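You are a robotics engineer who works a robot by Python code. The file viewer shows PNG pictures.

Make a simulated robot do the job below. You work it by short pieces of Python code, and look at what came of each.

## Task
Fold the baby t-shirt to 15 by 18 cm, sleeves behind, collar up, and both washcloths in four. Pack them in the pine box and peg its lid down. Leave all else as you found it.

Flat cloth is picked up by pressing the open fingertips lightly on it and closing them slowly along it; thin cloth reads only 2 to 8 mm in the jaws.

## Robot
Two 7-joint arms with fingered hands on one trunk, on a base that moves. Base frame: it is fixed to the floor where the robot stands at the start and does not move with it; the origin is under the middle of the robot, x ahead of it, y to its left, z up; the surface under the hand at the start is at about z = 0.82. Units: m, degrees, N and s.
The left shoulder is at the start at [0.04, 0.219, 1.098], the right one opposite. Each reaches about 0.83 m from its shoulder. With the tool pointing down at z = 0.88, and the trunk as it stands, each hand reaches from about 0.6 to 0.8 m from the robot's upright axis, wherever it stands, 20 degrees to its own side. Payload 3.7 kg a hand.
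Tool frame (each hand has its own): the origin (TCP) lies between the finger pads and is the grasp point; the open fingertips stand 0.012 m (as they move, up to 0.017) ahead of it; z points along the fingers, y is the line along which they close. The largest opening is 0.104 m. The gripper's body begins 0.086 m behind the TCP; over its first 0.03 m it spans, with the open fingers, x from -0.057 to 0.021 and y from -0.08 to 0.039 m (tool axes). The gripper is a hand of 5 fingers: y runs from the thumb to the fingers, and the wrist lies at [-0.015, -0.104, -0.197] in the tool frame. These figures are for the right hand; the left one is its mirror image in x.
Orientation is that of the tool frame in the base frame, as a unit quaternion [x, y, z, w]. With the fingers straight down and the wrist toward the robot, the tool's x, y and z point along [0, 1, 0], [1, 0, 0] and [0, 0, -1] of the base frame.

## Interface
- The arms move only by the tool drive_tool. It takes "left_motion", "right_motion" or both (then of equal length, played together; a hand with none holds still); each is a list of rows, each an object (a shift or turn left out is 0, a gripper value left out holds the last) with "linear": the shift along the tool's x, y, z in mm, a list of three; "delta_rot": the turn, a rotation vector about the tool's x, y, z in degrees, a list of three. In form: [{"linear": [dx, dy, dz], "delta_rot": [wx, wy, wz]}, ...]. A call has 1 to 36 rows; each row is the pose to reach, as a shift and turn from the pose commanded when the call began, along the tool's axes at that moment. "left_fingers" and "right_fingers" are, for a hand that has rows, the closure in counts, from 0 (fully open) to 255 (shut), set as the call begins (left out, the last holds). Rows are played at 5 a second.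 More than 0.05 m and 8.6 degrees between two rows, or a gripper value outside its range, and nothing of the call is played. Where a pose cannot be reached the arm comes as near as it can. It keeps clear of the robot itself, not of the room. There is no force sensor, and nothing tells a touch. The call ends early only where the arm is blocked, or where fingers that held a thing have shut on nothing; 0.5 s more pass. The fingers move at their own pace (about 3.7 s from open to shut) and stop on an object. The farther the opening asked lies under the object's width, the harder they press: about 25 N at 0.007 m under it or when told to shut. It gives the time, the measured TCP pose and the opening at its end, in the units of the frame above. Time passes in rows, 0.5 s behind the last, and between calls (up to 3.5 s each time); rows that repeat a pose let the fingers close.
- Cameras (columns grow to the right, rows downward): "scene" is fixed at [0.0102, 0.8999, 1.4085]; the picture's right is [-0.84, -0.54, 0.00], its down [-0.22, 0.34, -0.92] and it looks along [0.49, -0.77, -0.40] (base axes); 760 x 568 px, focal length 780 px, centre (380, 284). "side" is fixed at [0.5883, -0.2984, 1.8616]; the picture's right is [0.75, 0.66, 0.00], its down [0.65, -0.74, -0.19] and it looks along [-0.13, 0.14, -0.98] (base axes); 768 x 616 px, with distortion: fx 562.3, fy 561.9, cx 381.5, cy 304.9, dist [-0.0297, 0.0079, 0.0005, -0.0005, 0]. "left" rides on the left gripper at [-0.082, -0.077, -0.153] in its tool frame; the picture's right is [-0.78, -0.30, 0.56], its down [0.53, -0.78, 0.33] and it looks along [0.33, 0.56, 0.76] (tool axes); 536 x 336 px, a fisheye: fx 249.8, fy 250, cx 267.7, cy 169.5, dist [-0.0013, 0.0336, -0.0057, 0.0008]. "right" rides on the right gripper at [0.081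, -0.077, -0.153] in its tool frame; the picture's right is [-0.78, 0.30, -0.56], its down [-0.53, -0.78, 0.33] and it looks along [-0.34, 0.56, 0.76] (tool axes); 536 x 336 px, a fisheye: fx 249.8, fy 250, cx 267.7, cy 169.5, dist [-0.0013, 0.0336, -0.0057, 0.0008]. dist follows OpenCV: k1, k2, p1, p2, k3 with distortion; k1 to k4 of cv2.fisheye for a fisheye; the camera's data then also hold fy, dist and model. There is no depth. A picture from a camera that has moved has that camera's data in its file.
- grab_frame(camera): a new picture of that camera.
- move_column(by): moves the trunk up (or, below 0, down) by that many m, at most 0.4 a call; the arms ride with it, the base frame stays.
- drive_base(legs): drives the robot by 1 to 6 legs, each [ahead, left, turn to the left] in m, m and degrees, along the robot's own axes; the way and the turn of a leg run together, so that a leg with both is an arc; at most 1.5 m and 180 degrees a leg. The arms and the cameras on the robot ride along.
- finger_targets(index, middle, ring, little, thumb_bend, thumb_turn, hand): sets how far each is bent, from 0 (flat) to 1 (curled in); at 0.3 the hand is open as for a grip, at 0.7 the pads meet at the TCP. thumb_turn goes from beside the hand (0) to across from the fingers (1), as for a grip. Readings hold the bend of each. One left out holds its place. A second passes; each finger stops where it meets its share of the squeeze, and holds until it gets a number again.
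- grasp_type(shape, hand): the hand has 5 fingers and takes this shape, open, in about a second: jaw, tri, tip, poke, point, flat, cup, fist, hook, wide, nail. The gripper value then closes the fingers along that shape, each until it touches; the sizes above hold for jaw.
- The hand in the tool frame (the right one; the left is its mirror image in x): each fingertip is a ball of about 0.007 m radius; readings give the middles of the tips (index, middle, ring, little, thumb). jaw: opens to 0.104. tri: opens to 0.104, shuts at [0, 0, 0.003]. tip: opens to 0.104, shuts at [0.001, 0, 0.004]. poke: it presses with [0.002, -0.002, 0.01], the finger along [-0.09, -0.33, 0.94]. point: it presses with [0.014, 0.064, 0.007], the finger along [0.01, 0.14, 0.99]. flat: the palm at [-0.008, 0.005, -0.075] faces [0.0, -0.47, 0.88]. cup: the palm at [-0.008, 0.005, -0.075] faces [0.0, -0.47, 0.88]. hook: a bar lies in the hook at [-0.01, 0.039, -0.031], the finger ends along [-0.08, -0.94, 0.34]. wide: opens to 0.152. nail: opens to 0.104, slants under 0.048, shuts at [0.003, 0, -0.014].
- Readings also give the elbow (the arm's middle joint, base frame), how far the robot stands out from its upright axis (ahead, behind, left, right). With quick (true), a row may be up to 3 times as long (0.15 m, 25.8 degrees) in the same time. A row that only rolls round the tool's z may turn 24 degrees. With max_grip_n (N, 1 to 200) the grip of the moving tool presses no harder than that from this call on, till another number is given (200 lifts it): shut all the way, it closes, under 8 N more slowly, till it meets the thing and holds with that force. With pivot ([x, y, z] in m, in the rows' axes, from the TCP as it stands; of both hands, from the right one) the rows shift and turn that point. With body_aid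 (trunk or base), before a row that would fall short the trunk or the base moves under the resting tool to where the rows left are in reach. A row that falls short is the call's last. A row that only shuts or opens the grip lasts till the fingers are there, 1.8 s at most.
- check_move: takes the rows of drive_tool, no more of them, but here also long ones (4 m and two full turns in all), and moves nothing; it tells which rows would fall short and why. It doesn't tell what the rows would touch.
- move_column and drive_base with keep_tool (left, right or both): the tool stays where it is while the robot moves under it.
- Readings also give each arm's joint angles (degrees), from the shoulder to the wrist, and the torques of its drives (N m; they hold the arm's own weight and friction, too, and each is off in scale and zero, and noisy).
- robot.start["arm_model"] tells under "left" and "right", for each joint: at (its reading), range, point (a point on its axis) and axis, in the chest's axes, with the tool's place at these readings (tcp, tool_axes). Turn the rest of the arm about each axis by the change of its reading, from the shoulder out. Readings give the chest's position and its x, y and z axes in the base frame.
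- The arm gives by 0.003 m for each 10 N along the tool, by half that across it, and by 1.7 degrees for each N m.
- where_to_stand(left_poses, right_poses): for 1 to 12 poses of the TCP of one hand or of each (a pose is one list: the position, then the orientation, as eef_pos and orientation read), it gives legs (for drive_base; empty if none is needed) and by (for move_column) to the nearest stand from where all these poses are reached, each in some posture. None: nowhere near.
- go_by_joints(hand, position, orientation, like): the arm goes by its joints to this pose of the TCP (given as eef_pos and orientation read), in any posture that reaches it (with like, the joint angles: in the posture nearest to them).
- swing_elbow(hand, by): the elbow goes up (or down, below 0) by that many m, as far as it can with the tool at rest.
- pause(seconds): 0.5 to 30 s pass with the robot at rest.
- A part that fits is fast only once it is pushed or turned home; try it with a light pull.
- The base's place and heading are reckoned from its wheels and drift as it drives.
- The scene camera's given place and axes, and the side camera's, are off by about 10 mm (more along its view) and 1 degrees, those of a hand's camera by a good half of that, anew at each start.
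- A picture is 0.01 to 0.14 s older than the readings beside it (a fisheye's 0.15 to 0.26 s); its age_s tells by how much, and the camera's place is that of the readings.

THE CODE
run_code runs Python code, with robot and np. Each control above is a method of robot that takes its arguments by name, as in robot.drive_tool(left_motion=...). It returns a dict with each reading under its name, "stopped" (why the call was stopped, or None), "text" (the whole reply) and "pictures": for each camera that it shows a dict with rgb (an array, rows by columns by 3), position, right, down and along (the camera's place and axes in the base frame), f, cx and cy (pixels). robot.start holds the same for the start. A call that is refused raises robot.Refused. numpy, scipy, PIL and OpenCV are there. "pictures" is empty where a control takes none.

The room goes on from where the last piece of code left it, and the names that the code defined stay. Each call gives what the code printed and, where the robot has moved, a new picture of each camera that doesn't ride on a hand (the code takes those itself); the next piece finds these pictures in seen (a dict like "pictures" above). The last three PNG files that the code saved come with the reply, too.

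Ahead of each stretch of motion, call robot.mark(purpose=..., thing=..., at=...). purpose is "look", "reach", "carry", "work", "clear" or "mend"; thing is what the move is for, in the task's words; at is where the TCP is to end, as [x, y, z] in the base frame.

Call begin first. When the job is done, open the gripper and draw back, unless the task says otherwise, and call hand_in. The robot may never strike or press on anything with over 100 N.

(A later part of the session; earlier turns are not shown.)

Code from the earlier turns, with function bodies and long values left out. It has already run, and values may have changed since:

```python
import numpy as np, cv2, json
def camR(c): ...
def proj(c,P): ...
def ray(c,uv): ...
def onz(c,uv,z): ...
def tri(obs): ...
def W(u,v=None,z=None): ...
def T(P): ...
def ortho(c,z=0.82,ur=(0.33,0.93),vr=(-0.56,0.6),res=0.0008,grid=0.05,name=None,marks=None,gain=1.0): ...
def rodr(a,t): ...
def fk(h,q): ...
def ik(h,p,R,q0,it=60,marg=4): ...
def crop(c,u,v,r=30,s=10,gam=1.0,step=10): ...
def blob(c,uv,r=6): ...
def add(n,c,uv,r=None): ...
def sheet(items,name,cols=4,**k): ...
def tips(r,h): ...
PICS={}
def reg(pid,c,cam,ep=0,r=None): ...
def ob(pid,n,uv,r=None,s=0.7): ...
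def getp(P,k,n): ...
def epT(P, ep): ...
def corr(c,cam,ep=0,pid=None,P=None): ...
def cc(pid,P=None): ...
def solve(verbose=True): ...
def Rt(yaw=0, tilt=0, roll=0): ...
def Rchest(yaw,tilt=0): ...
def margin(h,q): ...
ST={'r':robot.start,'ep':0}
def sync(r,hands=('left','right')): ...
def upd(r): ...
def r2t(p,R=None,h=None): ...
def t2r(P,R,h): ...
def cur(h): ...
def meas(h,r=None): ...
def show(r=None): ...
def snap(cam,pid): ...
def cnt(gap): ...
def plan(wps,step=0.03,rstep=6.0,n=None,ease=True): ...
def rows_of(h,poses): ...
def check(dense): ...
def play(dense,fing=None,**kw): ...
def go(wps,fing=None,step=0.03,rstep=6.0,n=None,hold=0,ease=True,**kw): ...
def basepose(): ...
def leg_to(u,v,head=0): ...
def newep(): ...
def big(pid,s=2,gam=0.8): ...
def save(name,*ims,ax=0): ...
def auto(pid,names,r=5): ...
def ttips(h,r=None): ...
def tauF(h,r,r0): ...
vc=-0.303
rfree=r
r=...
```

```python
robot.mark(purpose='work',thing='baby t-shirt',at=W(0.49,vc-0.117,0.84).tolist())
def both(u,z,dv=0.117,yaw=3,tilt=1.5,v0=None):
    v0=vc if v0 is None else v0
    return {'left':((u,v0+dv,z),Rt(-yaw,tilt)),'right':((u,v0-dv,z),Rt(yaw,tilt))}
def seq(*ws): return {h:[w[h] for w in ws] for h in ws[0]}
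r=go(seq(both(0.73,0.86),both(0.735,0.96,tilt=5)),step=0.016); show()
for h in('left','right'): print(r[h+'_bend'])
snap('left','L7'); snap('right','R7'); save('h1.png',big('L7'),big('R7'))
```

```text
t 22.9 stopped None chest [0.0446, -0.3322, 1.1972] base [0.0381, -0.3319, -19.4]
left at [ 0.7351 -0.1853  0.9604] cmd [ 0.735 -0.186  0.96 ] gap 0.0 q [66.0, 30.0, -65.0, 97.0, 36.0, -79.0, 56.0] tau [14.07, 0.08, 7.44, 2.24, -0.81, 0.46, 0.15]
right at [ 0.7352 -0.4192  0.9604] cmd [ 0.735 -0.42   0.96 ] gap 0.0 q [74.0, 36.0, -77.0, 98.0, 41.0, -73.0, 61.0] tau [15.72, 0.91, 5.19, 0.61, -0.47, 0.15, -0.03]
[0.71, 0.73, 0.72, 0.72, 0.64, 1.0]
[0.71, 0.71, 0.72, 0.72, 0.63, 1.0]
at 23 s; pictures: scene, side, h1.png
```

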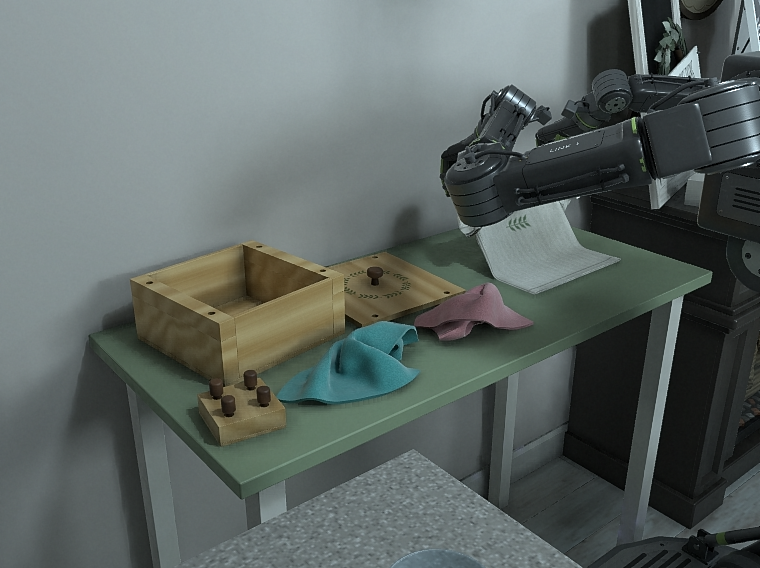

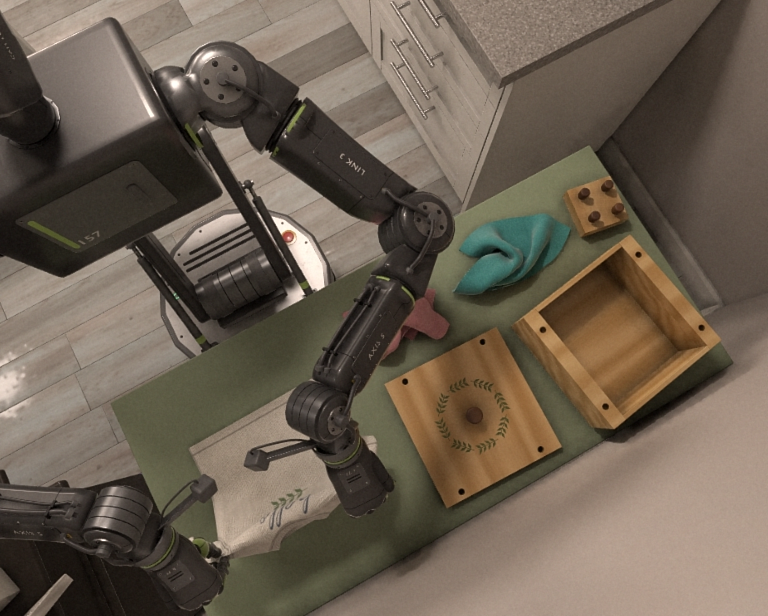

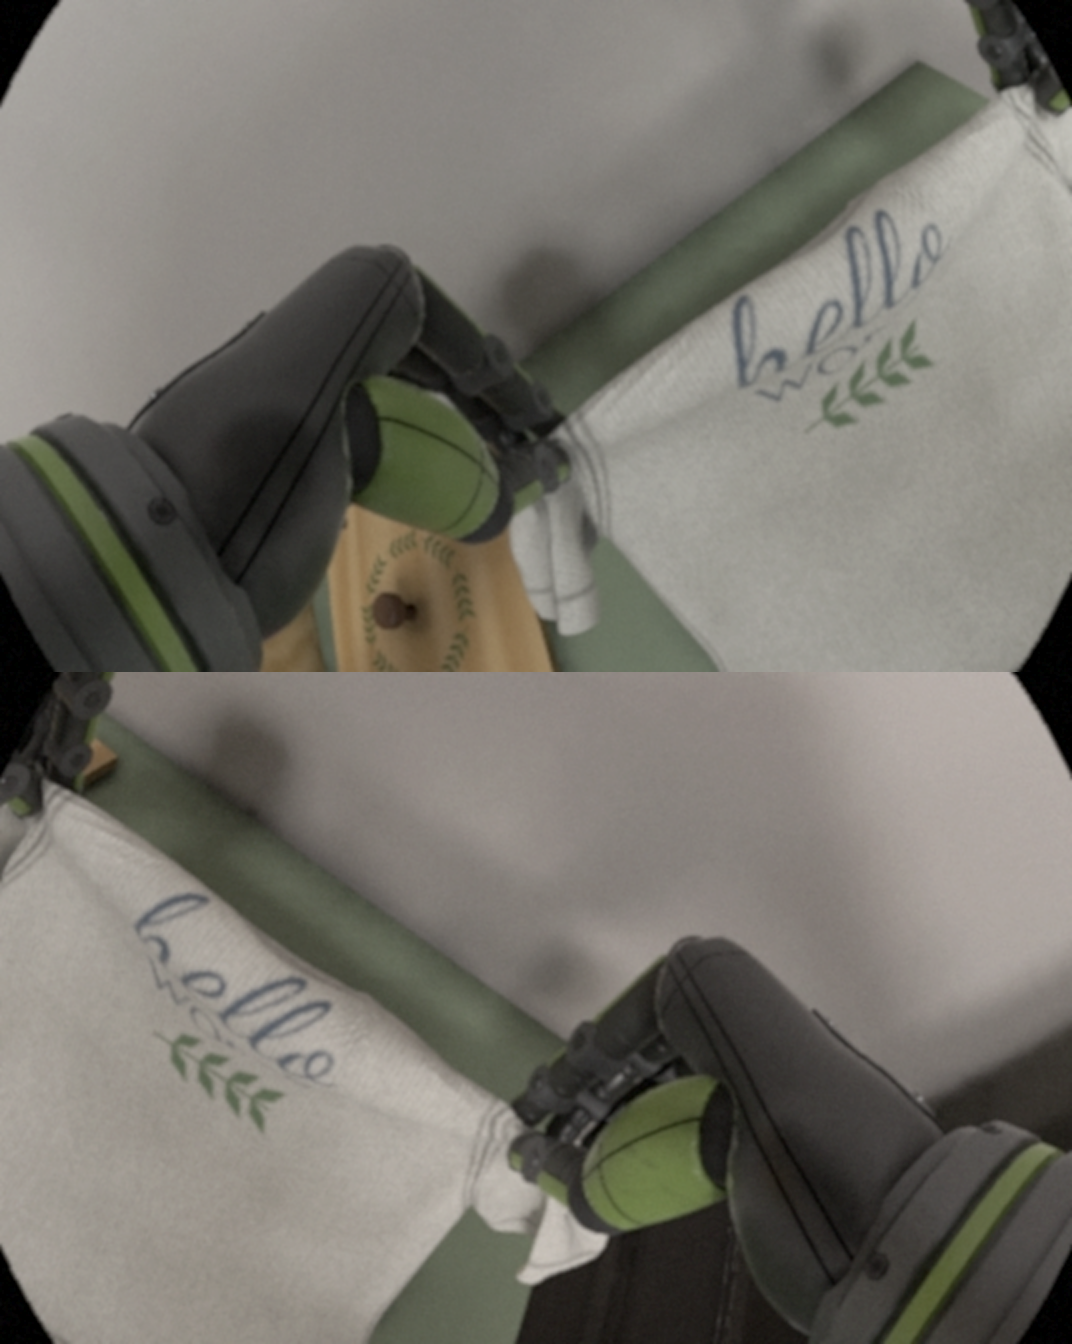

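```python
d=plan(seq(both(0.765,1.06,tilt=12),both(0.815,1.125,tilt=18)),step=0.02); print(check(d))
r=play(d); show()
snap('left','L8'); snap('right','R8'); save('h1.png',big('L8'),big('R8'))
def fixed(pid):
    snap('side','S'+pid); snap('scene','C'+pid)
def zoomC(pid,box=(400,100,720,340),s=4,gam=0.8):
    im=PICS['C'+pid]['c']['rgb'][box[1]:box[3],box[0]:box[2]]; return (255*(cv2.resize(im,None,fx=s,fy=s,interpolation=cv2.INTER_CUBIC)/255.)**gam).astype(np.uint8)
fixed('8'); save('c.png',zoomC('8',(400,20,720,320)))
```

```text
every row is in reach
left fingertips at the last pose, as now bent (base frame): [[0.704, -0.458, 1.123], [0.708, -0.441, 1.122], [0.715, -0.426, 1.125], [0.72, -0.411, 1.138], [0.694, -0.448, 1.12]]
right fingertips at the last pose, as now bent (base frame): [[0.631, -0.665, 1.12], [0.627, -0.683, 1.12], [0.621, -0.697, 1.123], [0.614, -0.71, 1.135], [0.616, -0.666, 1.117]]
t 26.2 stopped None chest [0.0453, -0.3321, 1.1981] base [0.0382, -0.3319, -19.4]
left at [ 0.8149 -0.1849  1.1252] cmd [ 0.815 -0.186  1.125] gap 0.0 q [82.0, 25.0, -60.0, 84.0, 37.0, -77.0, 47.0] tau [15.81, -0.78, 7.43, 1.75, -0.9, 0.69, 0.18]
right at [ 0.8147 -0.419   1.1255] cmd [ 0.815 -0.42   1.125] gap 0.0 q [88.0, 31.0, -71.0, 86.0, 44.0, -72.0, 51.0] tau [17.41, 0.18, 5.19, 0.0, -0.65, 0.4, -0.03]
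at 27 s; pictures: scene, side, h1.png, c.png
```

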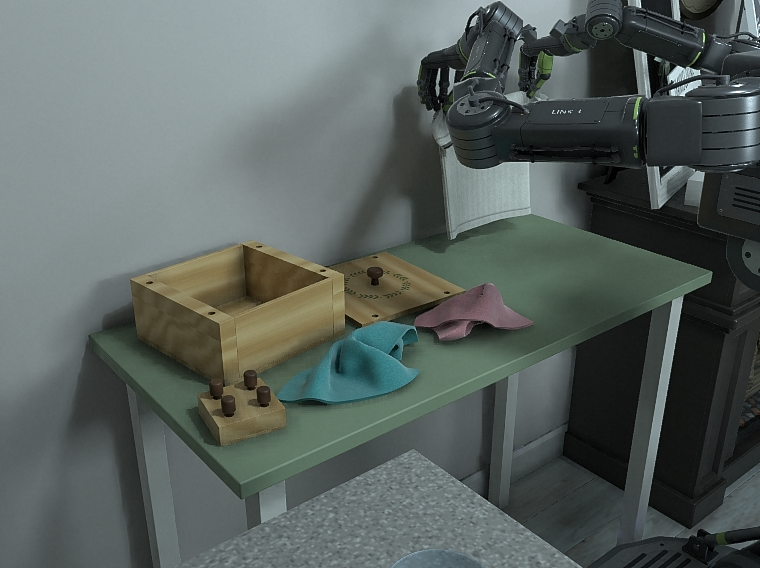

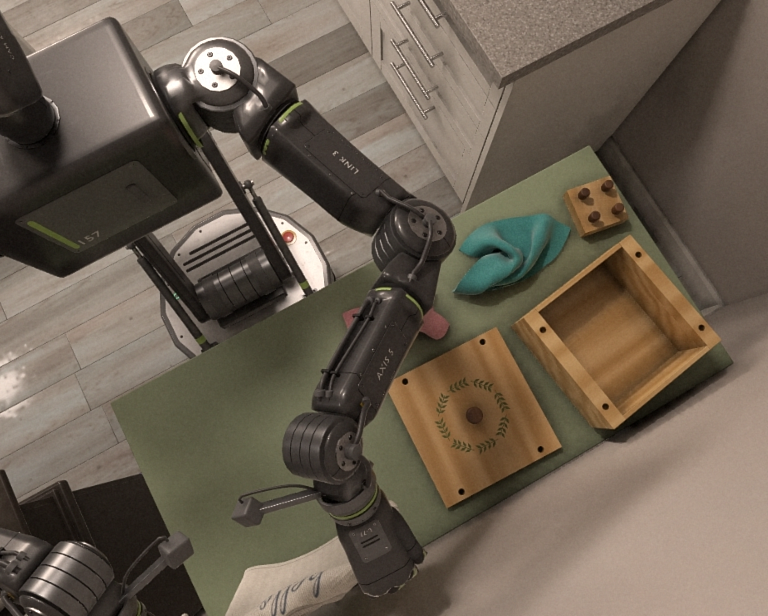

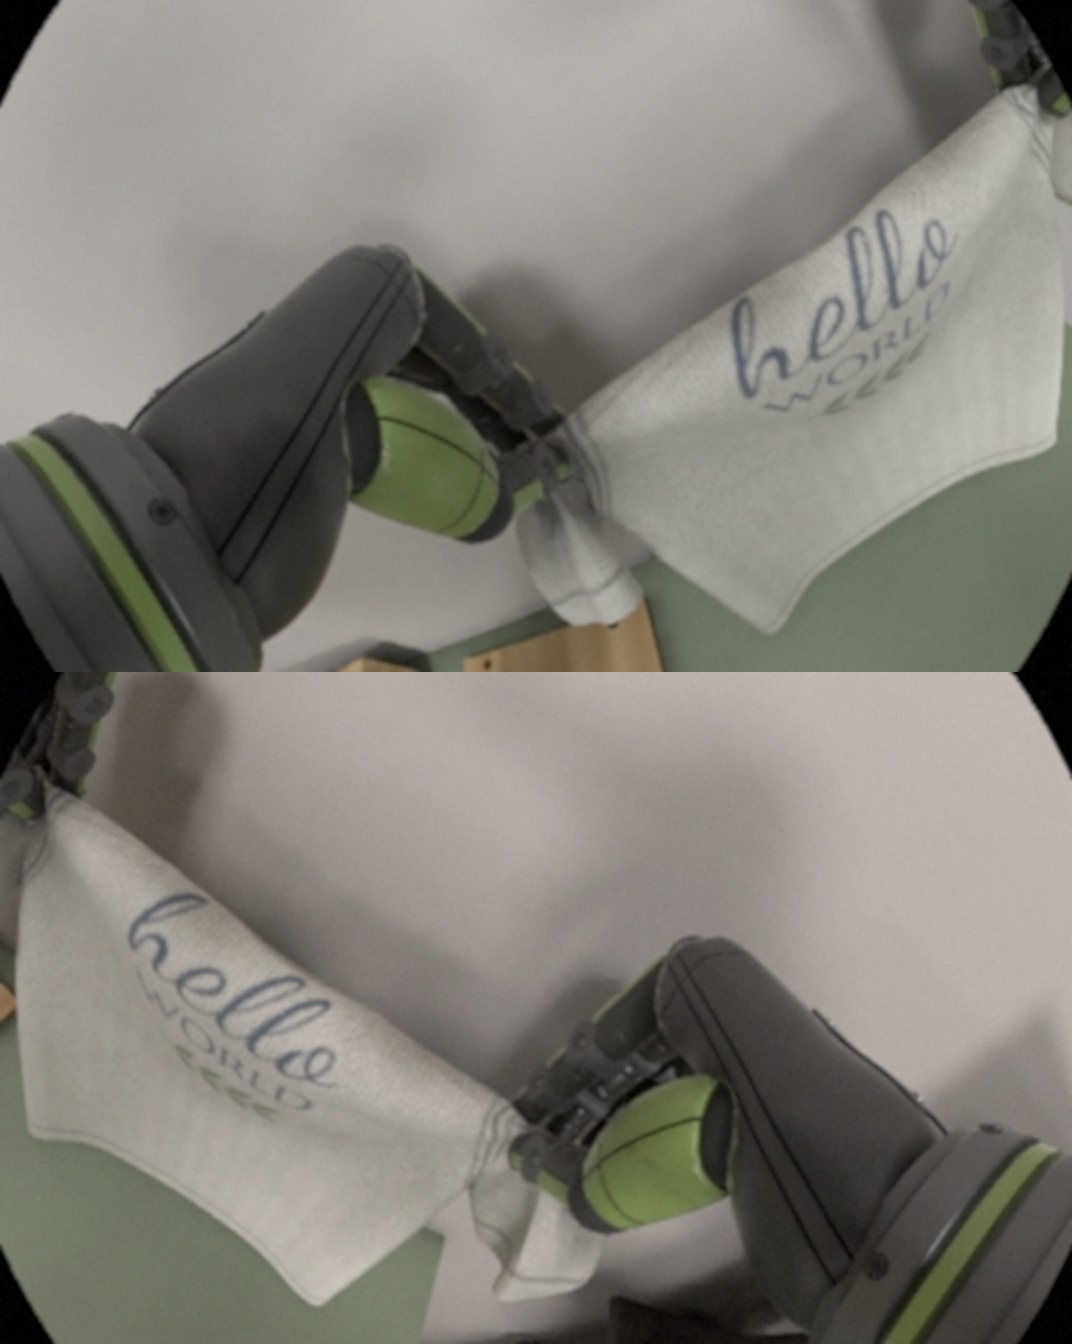

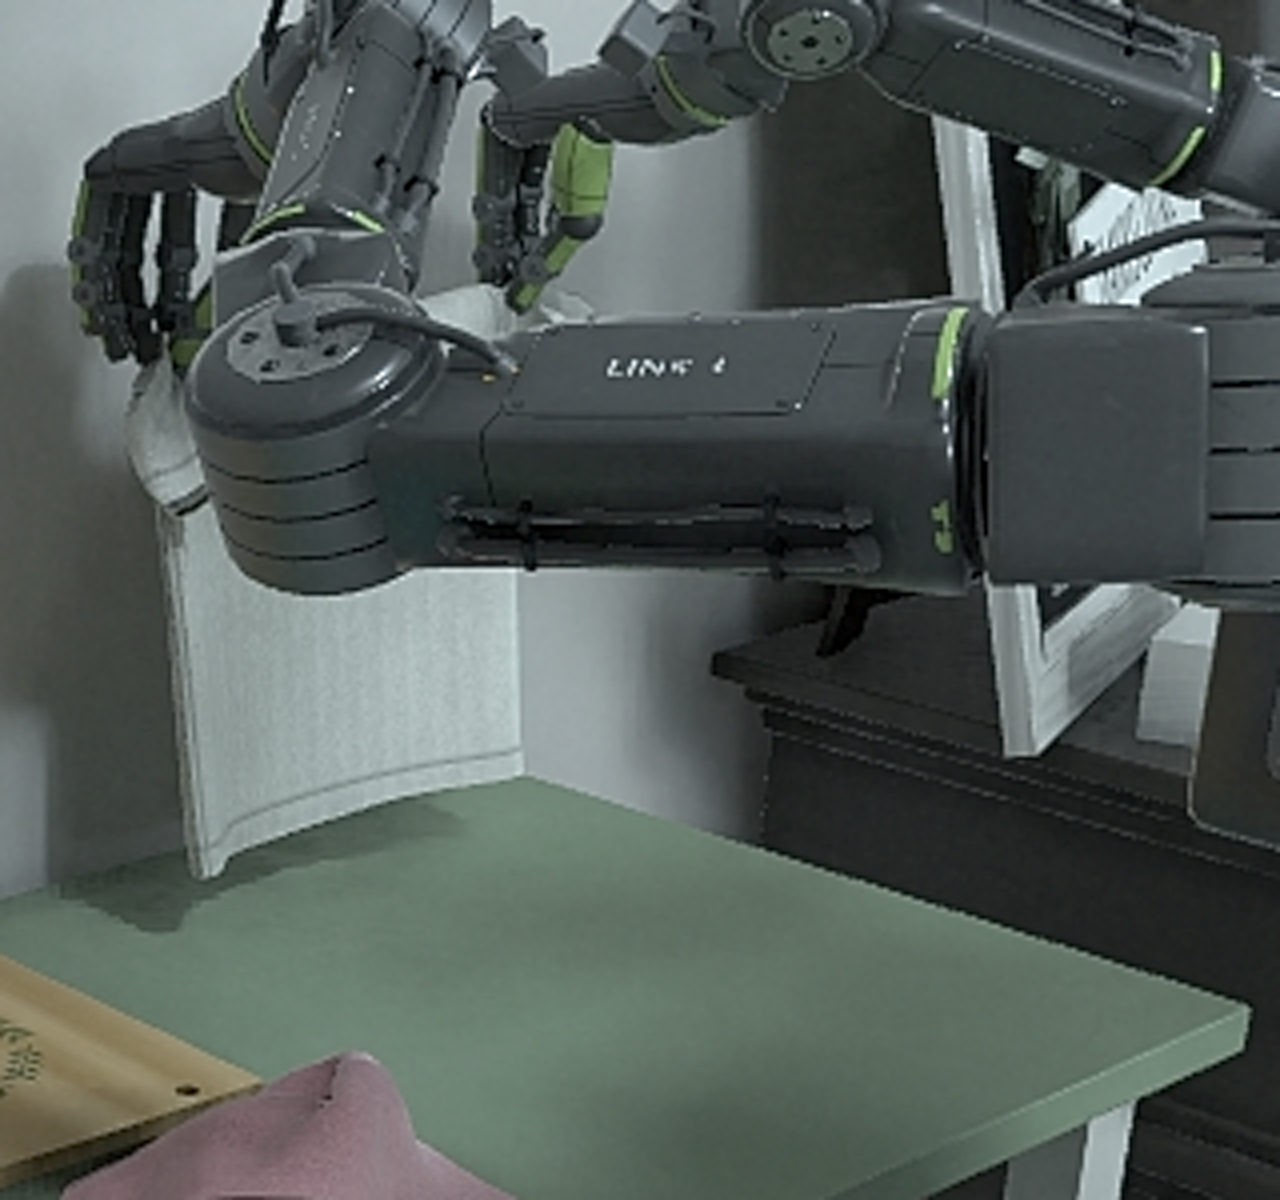

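```python
def tr(*a):
    P,e=tri([(cc(p),np.array(uv,float)) for p,uv in a]); print(T(P),[x.tolist() for x in e]); return T(P)
tr(('C8',(451.7,240)),('L8',(385.5,316.5)),('R8',(15,231.5)))
tr(('C8',(531,214)),('L8',(527.5,221)),('R8',(159,316.5)))
tr(('C8',(492,221)),('L8',(466,245)),('R8',(93,258)))
```

```text
[ 0.7682 -0.1823  0.8587] [[-0.7, -0.5], [-0.1, 1.6], [1.4, 0.4]]
[ 0.7731 -0.4275  0.861 ] [[0.1, -0.3], [-1.6, 1.0], [1.2, 0.9]]
[ 0.7961 -0.3184  0.8691] [[-3.2, -3.5], [-7.5, 7.7], [8.7, 9.9]]
at 27 s; pictures: none, as the robot has not moved
```

```python
d=plan(seq(both(0.822,1.095,tilt=17),both(0.795,1.073,tilt=15),both(0.74,1.035,tilt=12),both(0.66,0.972,tilt=7),both(0.59,0.915,tilt=2)),step=0.018); print(check(d)[:100])
r=play(d); show()
snap('left','L9'); snap('right','R9'); save('h1.png',big('L9'),big('R9'))
```

```text
every row is in reach
left fingertips at the last pose, as now bent (base frame): [[0.492, -0.383, 0
t 32.0 stopped None chest [0.0435, -0.3316, 1.1982] base [0.0381, -0.3319, -19.4]
left at [ 0.5902 -0.1849  0.9145] cmd [ 0.59  -0.186  0.915] gap 0.0 q [55.0, 39.0, -69.0, 125.0, 28.0, -91.0, 71.0] tau [11.28, -0.08, 6.98, 2.23, -0.72, 0.14, 0.13]
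right at [ 0.5894 -0.419   0.9152] cmd [ 0.59  -0.42   0.915] gap 0.0 q [64.0, 45.0, -80.0, 126.0, 32.0, -84.0, 77.0] tau [12.08, 1.63, 4.77, 1.15, -0.44, -0.07, -0.05]
at 32 s; pictures: scene, side, h1.png
```

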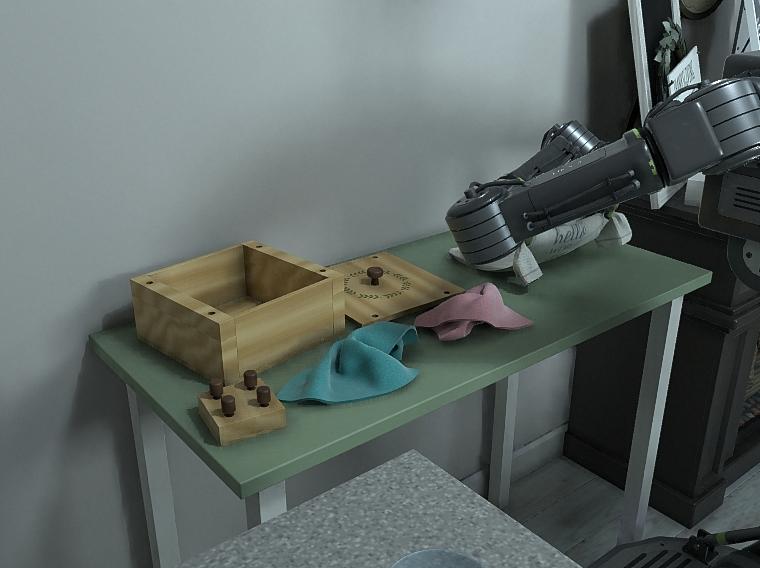

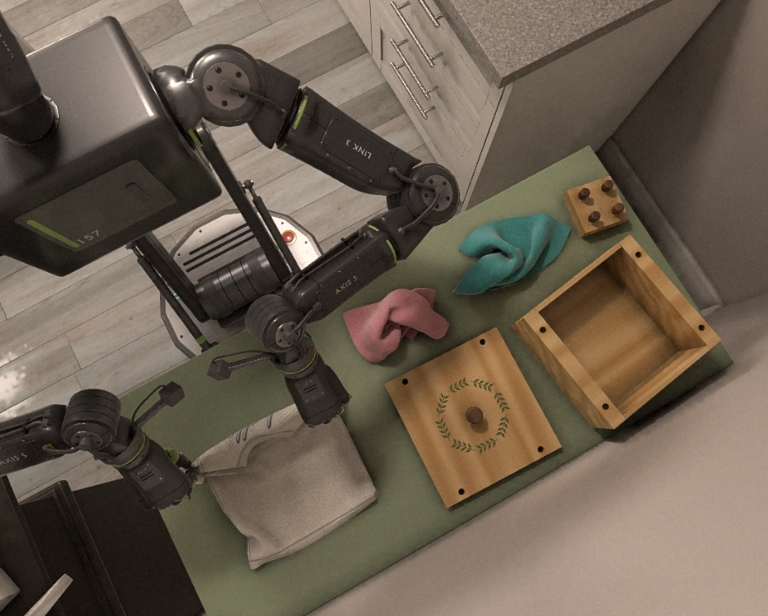

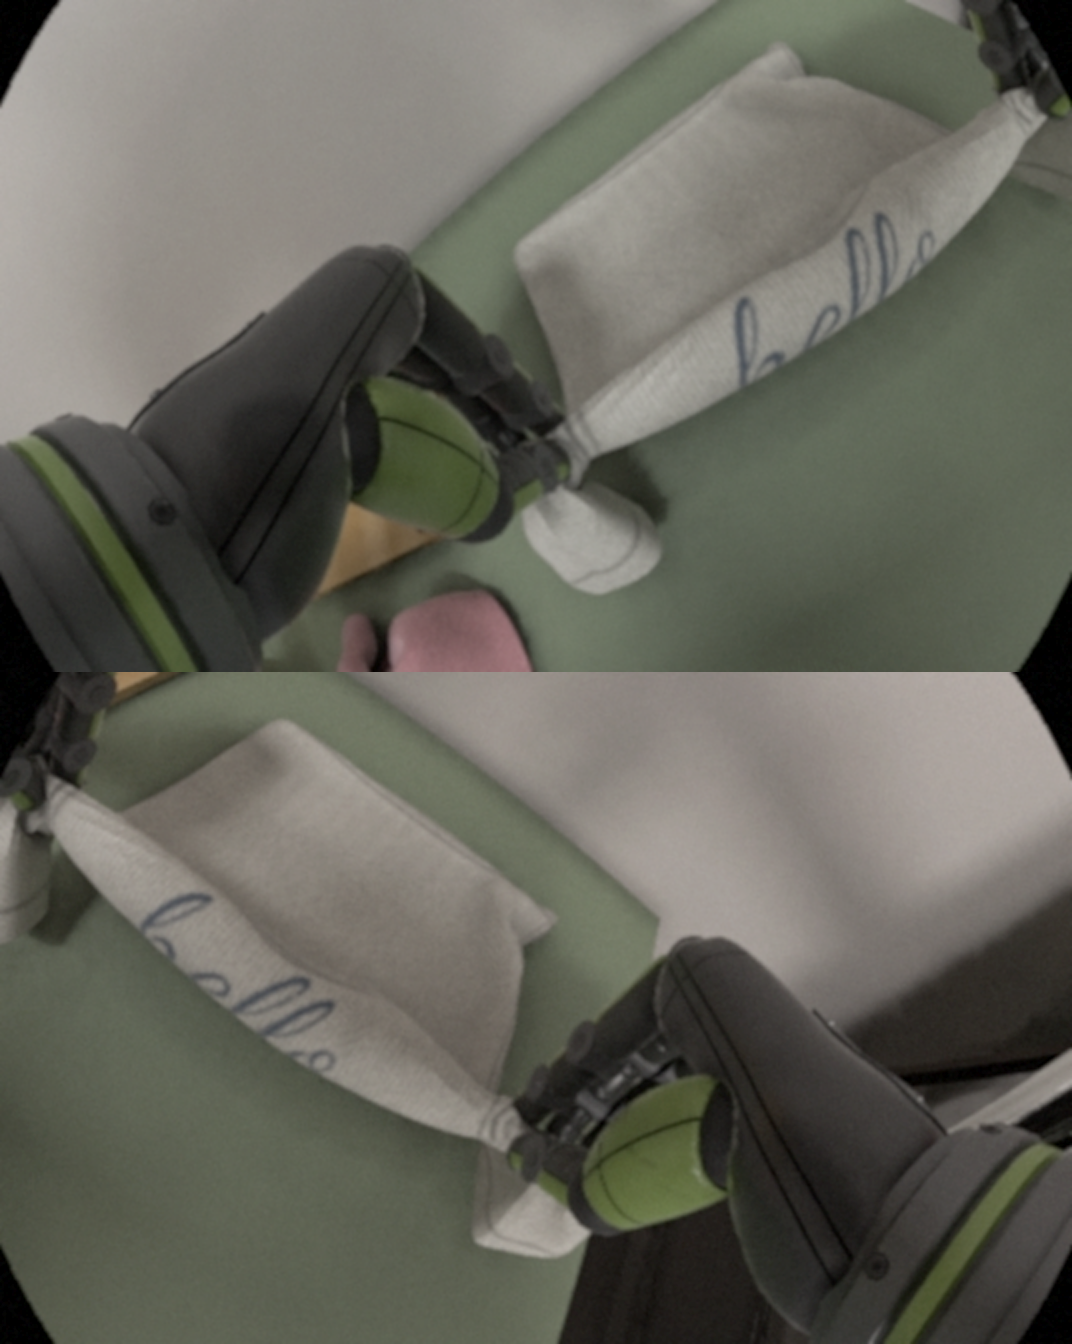

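```python
fixed('9')
kw=dict(ur=(0.5,0.89),vr=(-0.52,-0.10),res=0.0006,z=0.826,gain=1.3)
save('o.png',ortho(cc('S9'),**kw),ortho(cc('L9'),**kw),ortho(cc('R9'),**kw),ax=1)
save('c.png',zoomC('9',(430,190,660,310),6))
```

```text
at 32 s; pictures: c.png
```

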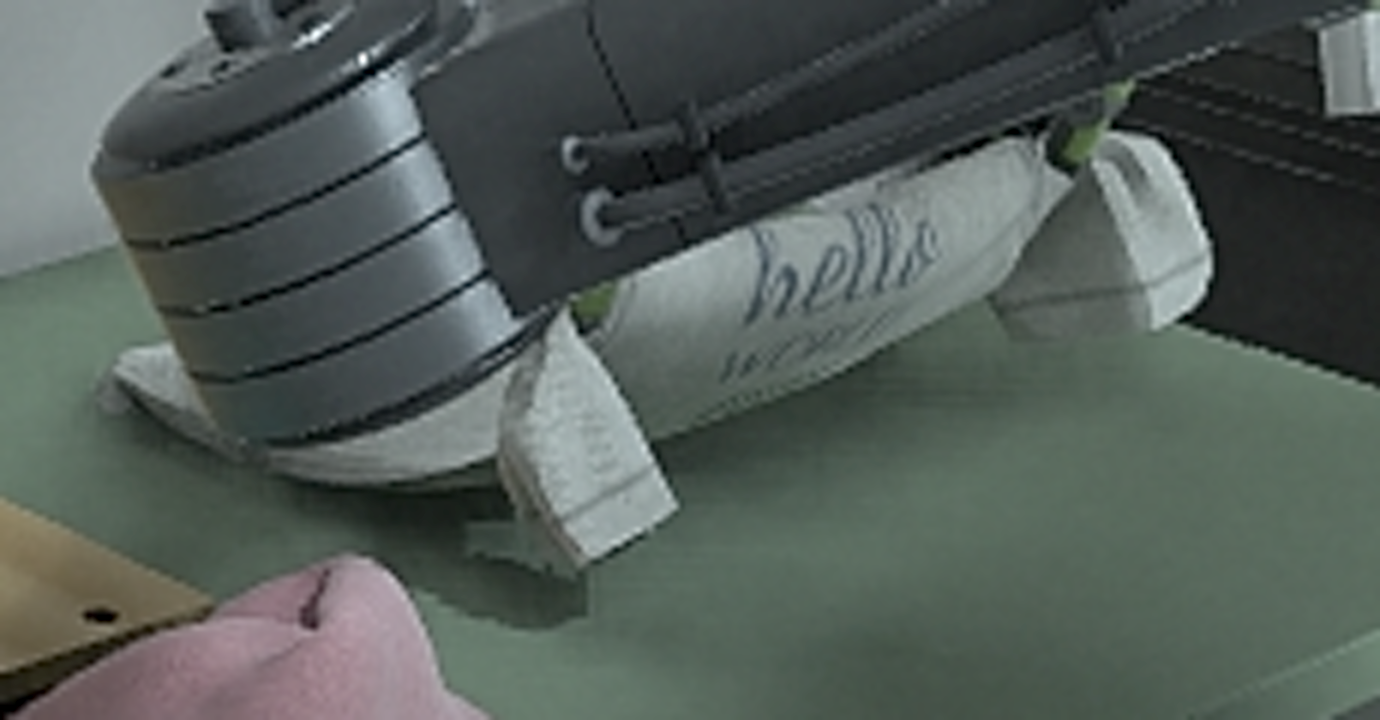

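View /workdir/runs/start0/o.png

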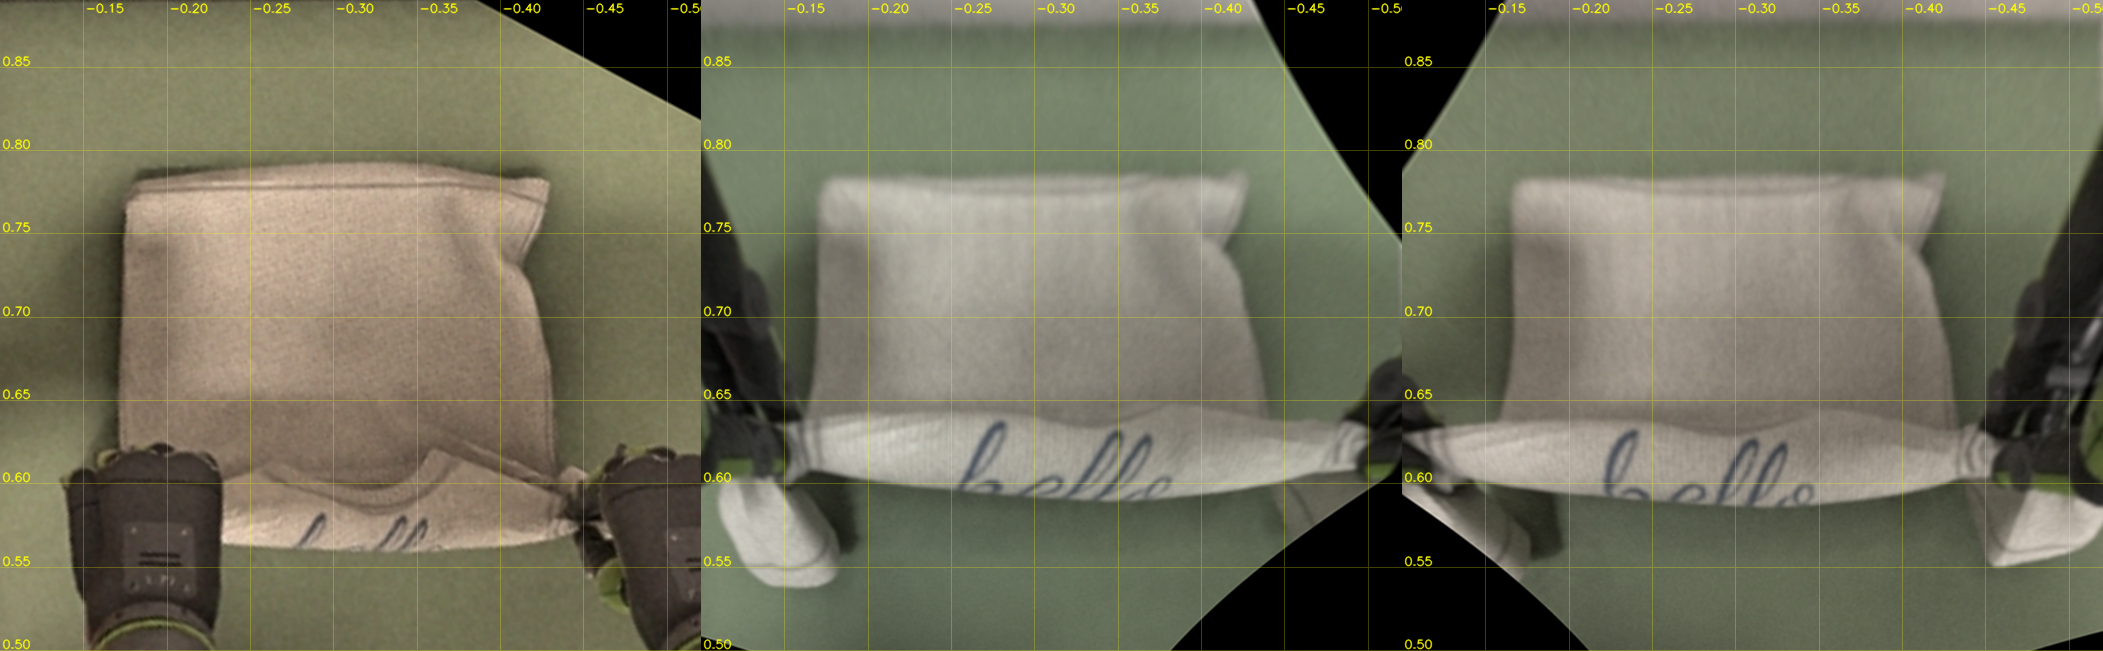

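```python
d=plan(seq(both(0.578,0.893,dv=0.118,yaw=6,tilt=0),both(0.545,0.865,dv=0.092,yaw=20,tilt=0),both(0.515,0.850,dv=0.096,yaw=20,tilt=0)),step=0.012); print(check(d)[:300])
r=play(d); show()
def look(pid,hands=('left','right'),ur=(0.38,0.89),vr=(-0.55,-0.04),z=0.826,res=0.0007,box=(430,190,720,340),ortho_h=True):
    fixed(pid); ims=[ortho(cc('S'+pid),ur=ur,vr=vr,res=res,z=z,gain=1.25)]
    for h in hands:
        snap(h,h[0].upper()+pid)
        if ortho_h: ims.append(ortho(cc(h[0].upper()+pid),ur=ur,vr=vr,res=res,z=z,gain=1.3))
    save('o%s.png'%pid,*ims,ax=1)
    if hands: save('h%s.png'%pid,*[big(h[0].upper()+pid) for h in hands])
    if box: save('c%s.png'%pid,zoomC(pid,box,5))
look('10')
```

```text
every row is in reach
left fingertips at the last pose, as now bent (base frame): [[0.412, -0.378, 0.848], [0.42, -0.362, 0.848], [0.432, -0.351, 0.85], [0.444, -0.34, 0.863], [0.405, -0.366, 0.849]]
right fingertips at the last pose, as now bent (base frame): [[0.353, -0.546, 0.845], [0.353, -0.564
t 35.8 stopped None chest [0.043, -0.3315, 1.1969] base [0.0381, -0.3319, -19.4]
left at [ 0.5147 -0.2062  0.8505] cmd [ 0.515 -0.207  0.85 ] gap 0.0 q [46.0, 43.0, -78.0, 132.0, 21.0, -79.0, 64.0] tau [8.99, 0.17, 5.91, 3.33, -0.64, 0.33, 0.14]
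right at [ 0.5154 -0.397   0.8497] cmd [ 0.515 -0.399  0.85 ] gap 0.0 q [55.0, 48.0, -88.0, 132.0, 22.0, -73.0, 70.0] tau [9.87, 1.64, 3.74, 2.04, -0.5, 0.19, -0.05]
at 36 s; pictures: scene, side, h10.png, c10.png
```

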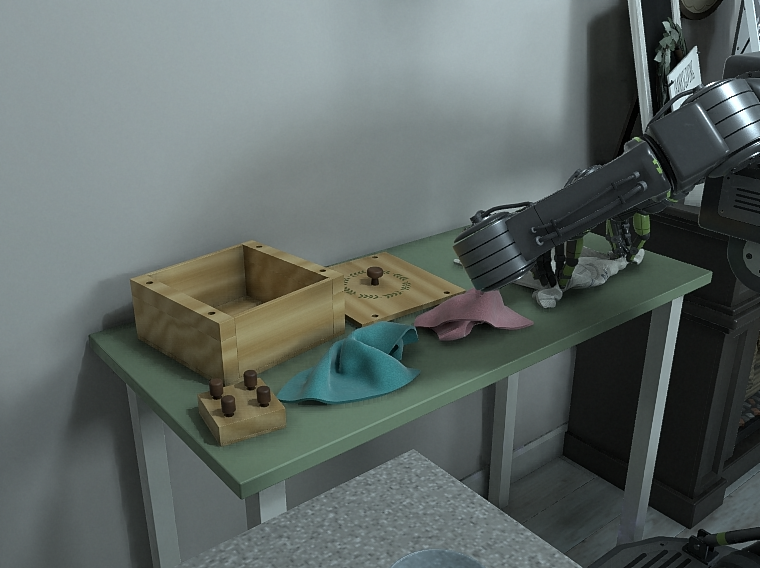

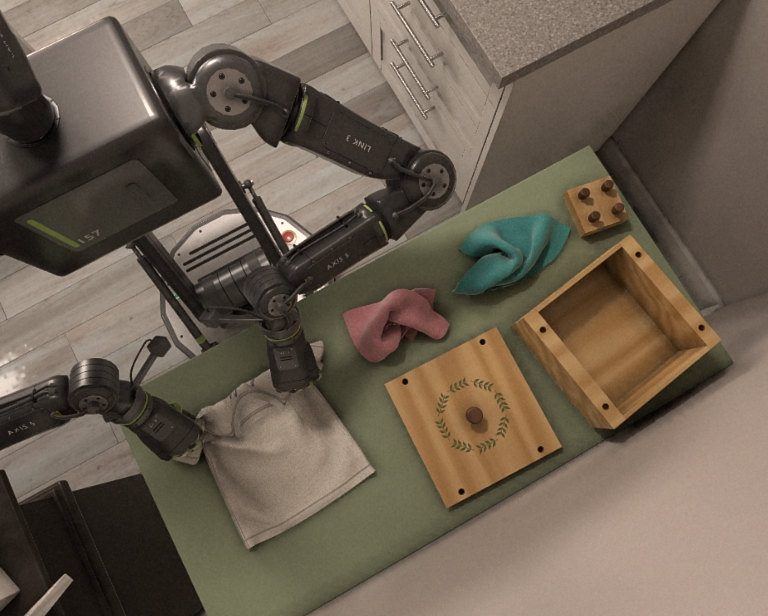

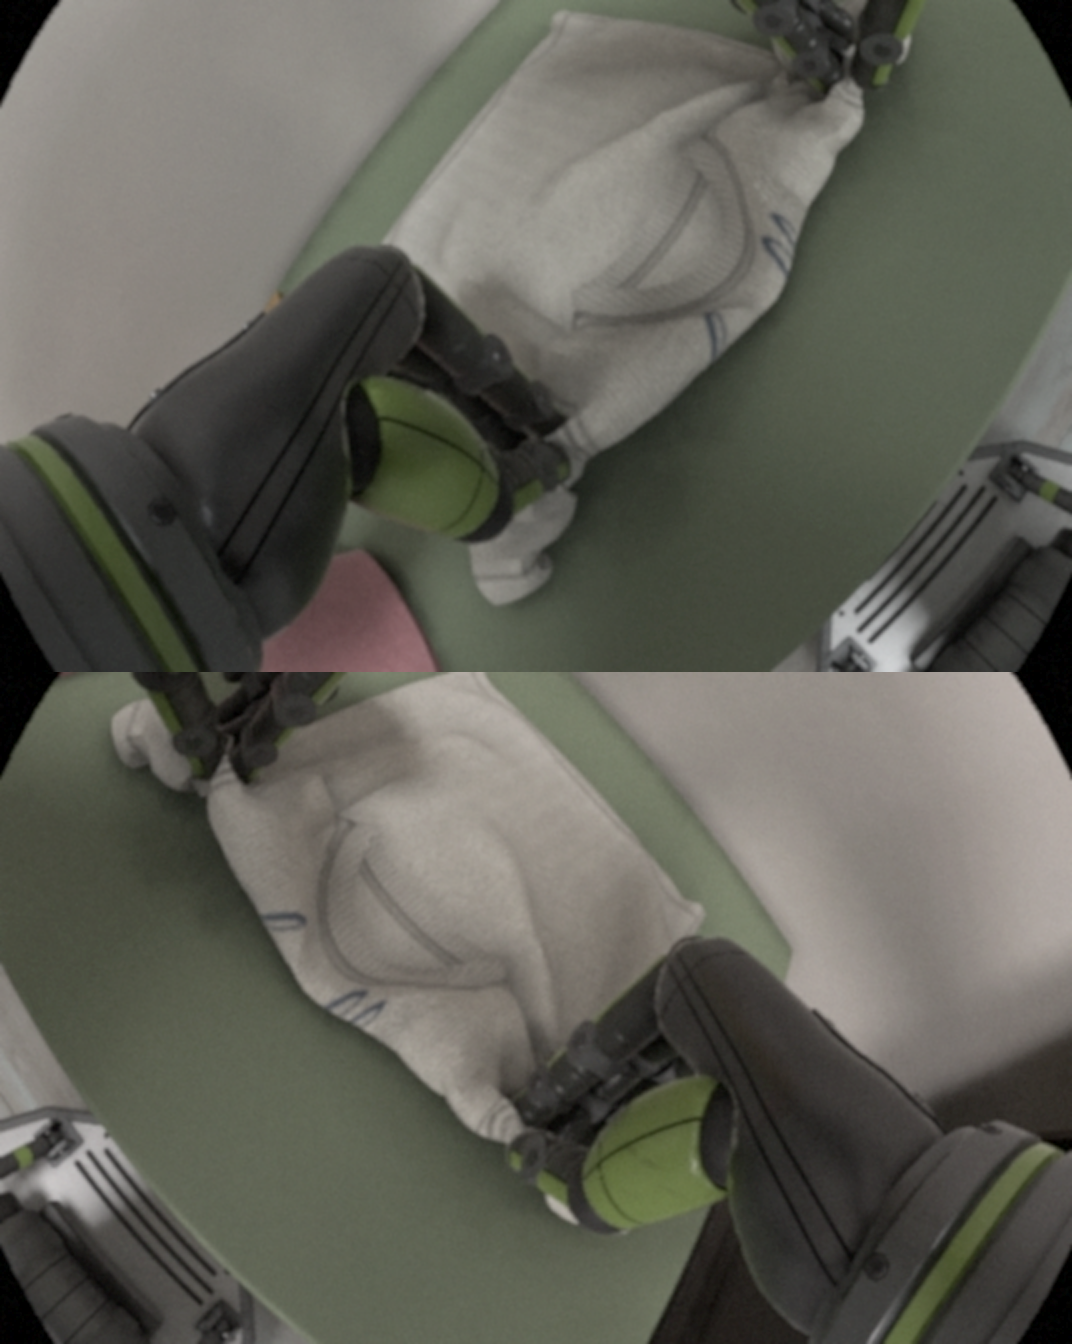

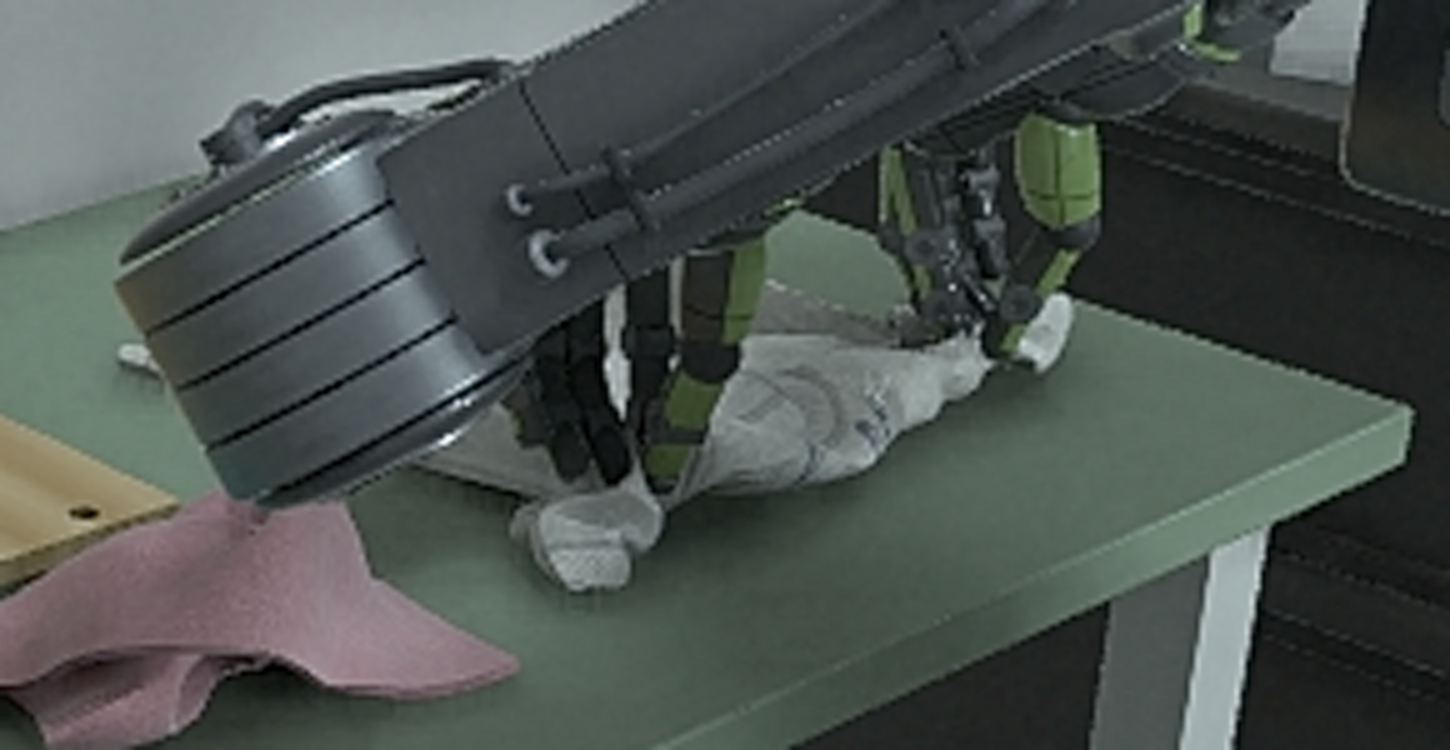

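```python
r=go(seq(both(0.513,0.848,dv=0.117,yaw=12,tilt=0)),n=4)
robot.mark(purpose='clear',thing='baby t-shirt',at=W(0.52,vc-0.12,0.93).tolist())
d=plan(seq(both(0.513,0.85,dv=0.117,yaw=12,tilt=0)),n=5); d2=None
r=play(d,fing={'left':cnt(0.04),'right':cnt(0.04)})
r=go(seq(both(0.515,0.88,dv=0.117,yaw=12,tilt=0),both(0.53,0.93,dv=0.125,yaw=20,tilt=0)),step=0.02); show()
look('11',box=None)
```

```text
t 41.7 stopped None chest [0.0429, -0.3313, 1.1984] base [0.0381, -0.3319, -19.4]
left at [ 0.5302 -0.177   0.9294] cmd [ 0.53  -0.178  0.93 ] gap 0.0389 q [55.0, 49.0, -69.0, 137.0, 38.0, -83.0, 60.0] tau [8.69, 1.85, 6.18, 1.92, -0.76, 0.42, 0.15]
right at [ 0.5302 -0.4263  0.93  ] cmd [ 0.53  -0.428  0.93 ] gap 0.0405 q [66.0, 56.0, -81.0, 137.0, 40.0, -75.0, 64.0] tau [10.19, 1.66, 4.09, 0.92, -0.42, 0.23, -0.05]
at 42 s; pictures: scene, side, h11.png
```

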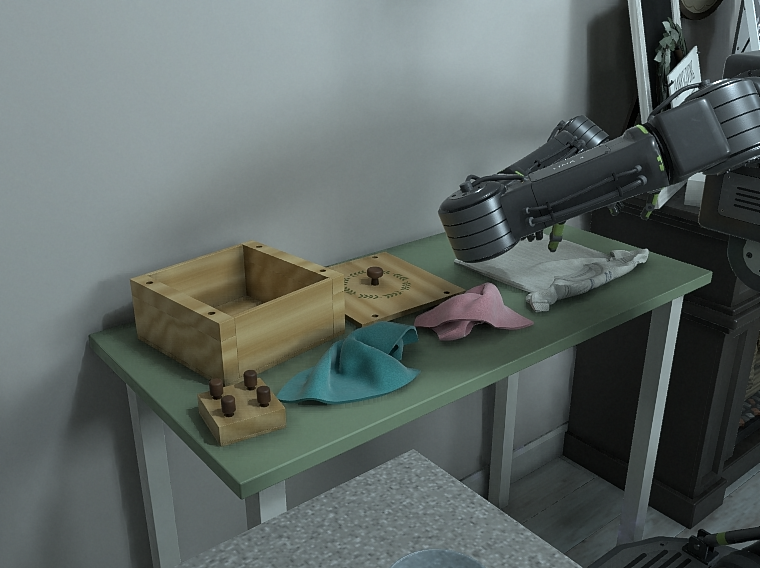

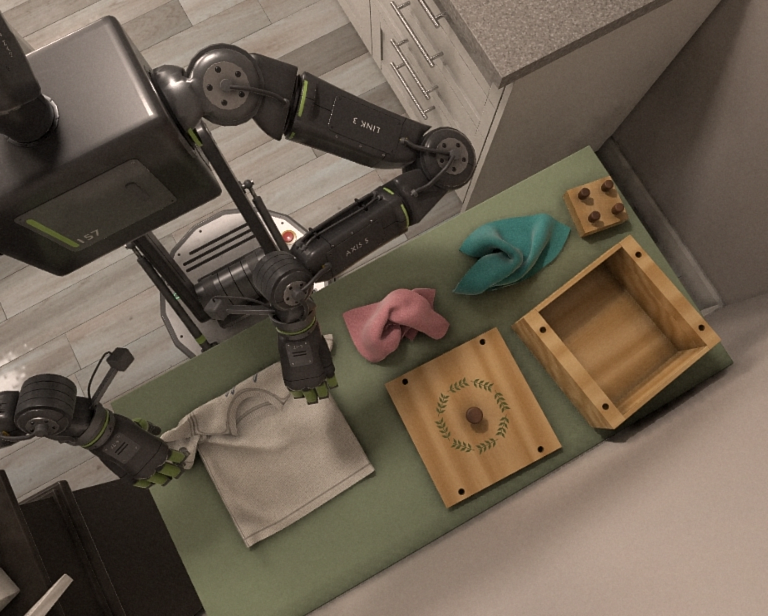

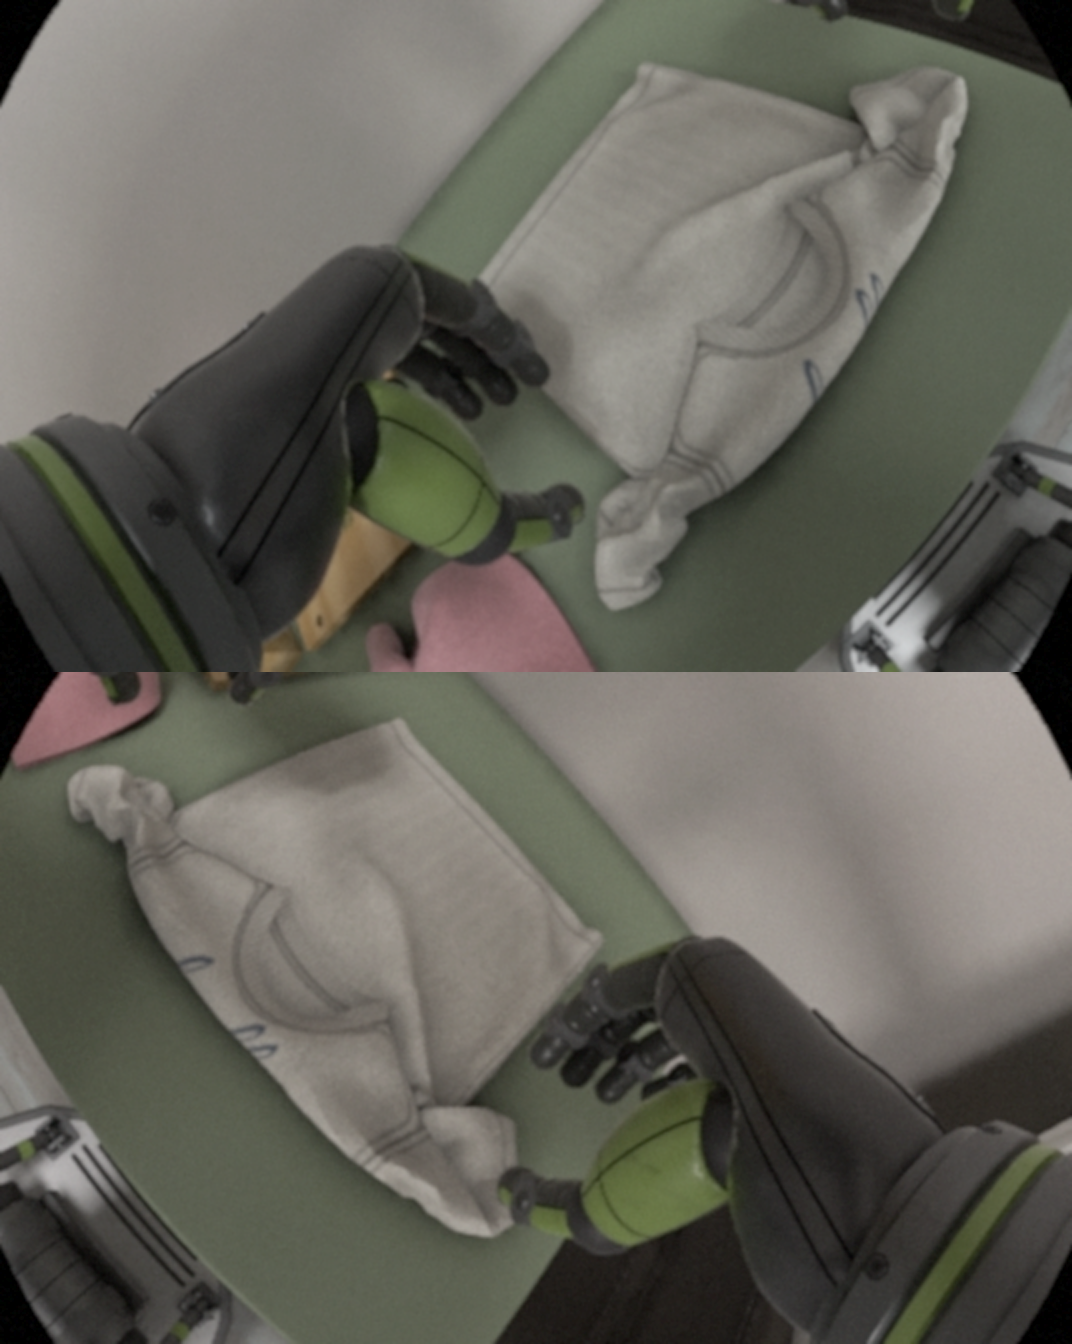

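```python
kw=dict(ur=(0.44,0.80),vr=(-0.53,-0.08),res=0.0005,z=0.835,gain=1.35,grid=0.02)
save('a1.png',ortho(cc('S11'),**kw),ortho(cc('L11'),**kw),ax=1)
save('a2.png',ortho(cc('R11'),**kw),cv2.resize(zoomC('11',(510,225,660,345),6),(900,720)),ax=1)
tr(('L11',(349,163)),('R11',(133,105)));tr(('L11',(397,100)),('R11',(199,171)));tr(('L11',(335,223)),('R11',(93,87)));tr(('L11',(427,76)),('R11',(209,213)))
tr(('L11',(320,32)),('R11',(301,132)))
```

```text
Traceback (most recent call last):
  File "code25", line 4, in <module>
    save('a2.png',ortho(cc('R11'),**kw),cv2.resize(zoomC('11',(510,225,660,345),6),(900,720)),ax=1)
    ~~~~^^^^^^^^^^^^^^^^^^^^^^^^^^^^^^^^^^^^^^^^^^^^^^^^^^^^^^^^^^^^^^^^^^^^^^^^^^^^^^^^^^^^^^^^^^^
  File "code12", line 64, in save
    def save(name,*ims,ax=0): Image.fromarray(np.concatenate(ims,ax)).save(name)
                                              ~~~~~~~~~~~~~~^^^^^^^^
ValueError: all the input array dimensions except for the concatenation axis must match exactly, but along dimension 0, the array at index 0 has size 721 and the array at index 1 has size 720
at 42 s; pictures: a1.png
```

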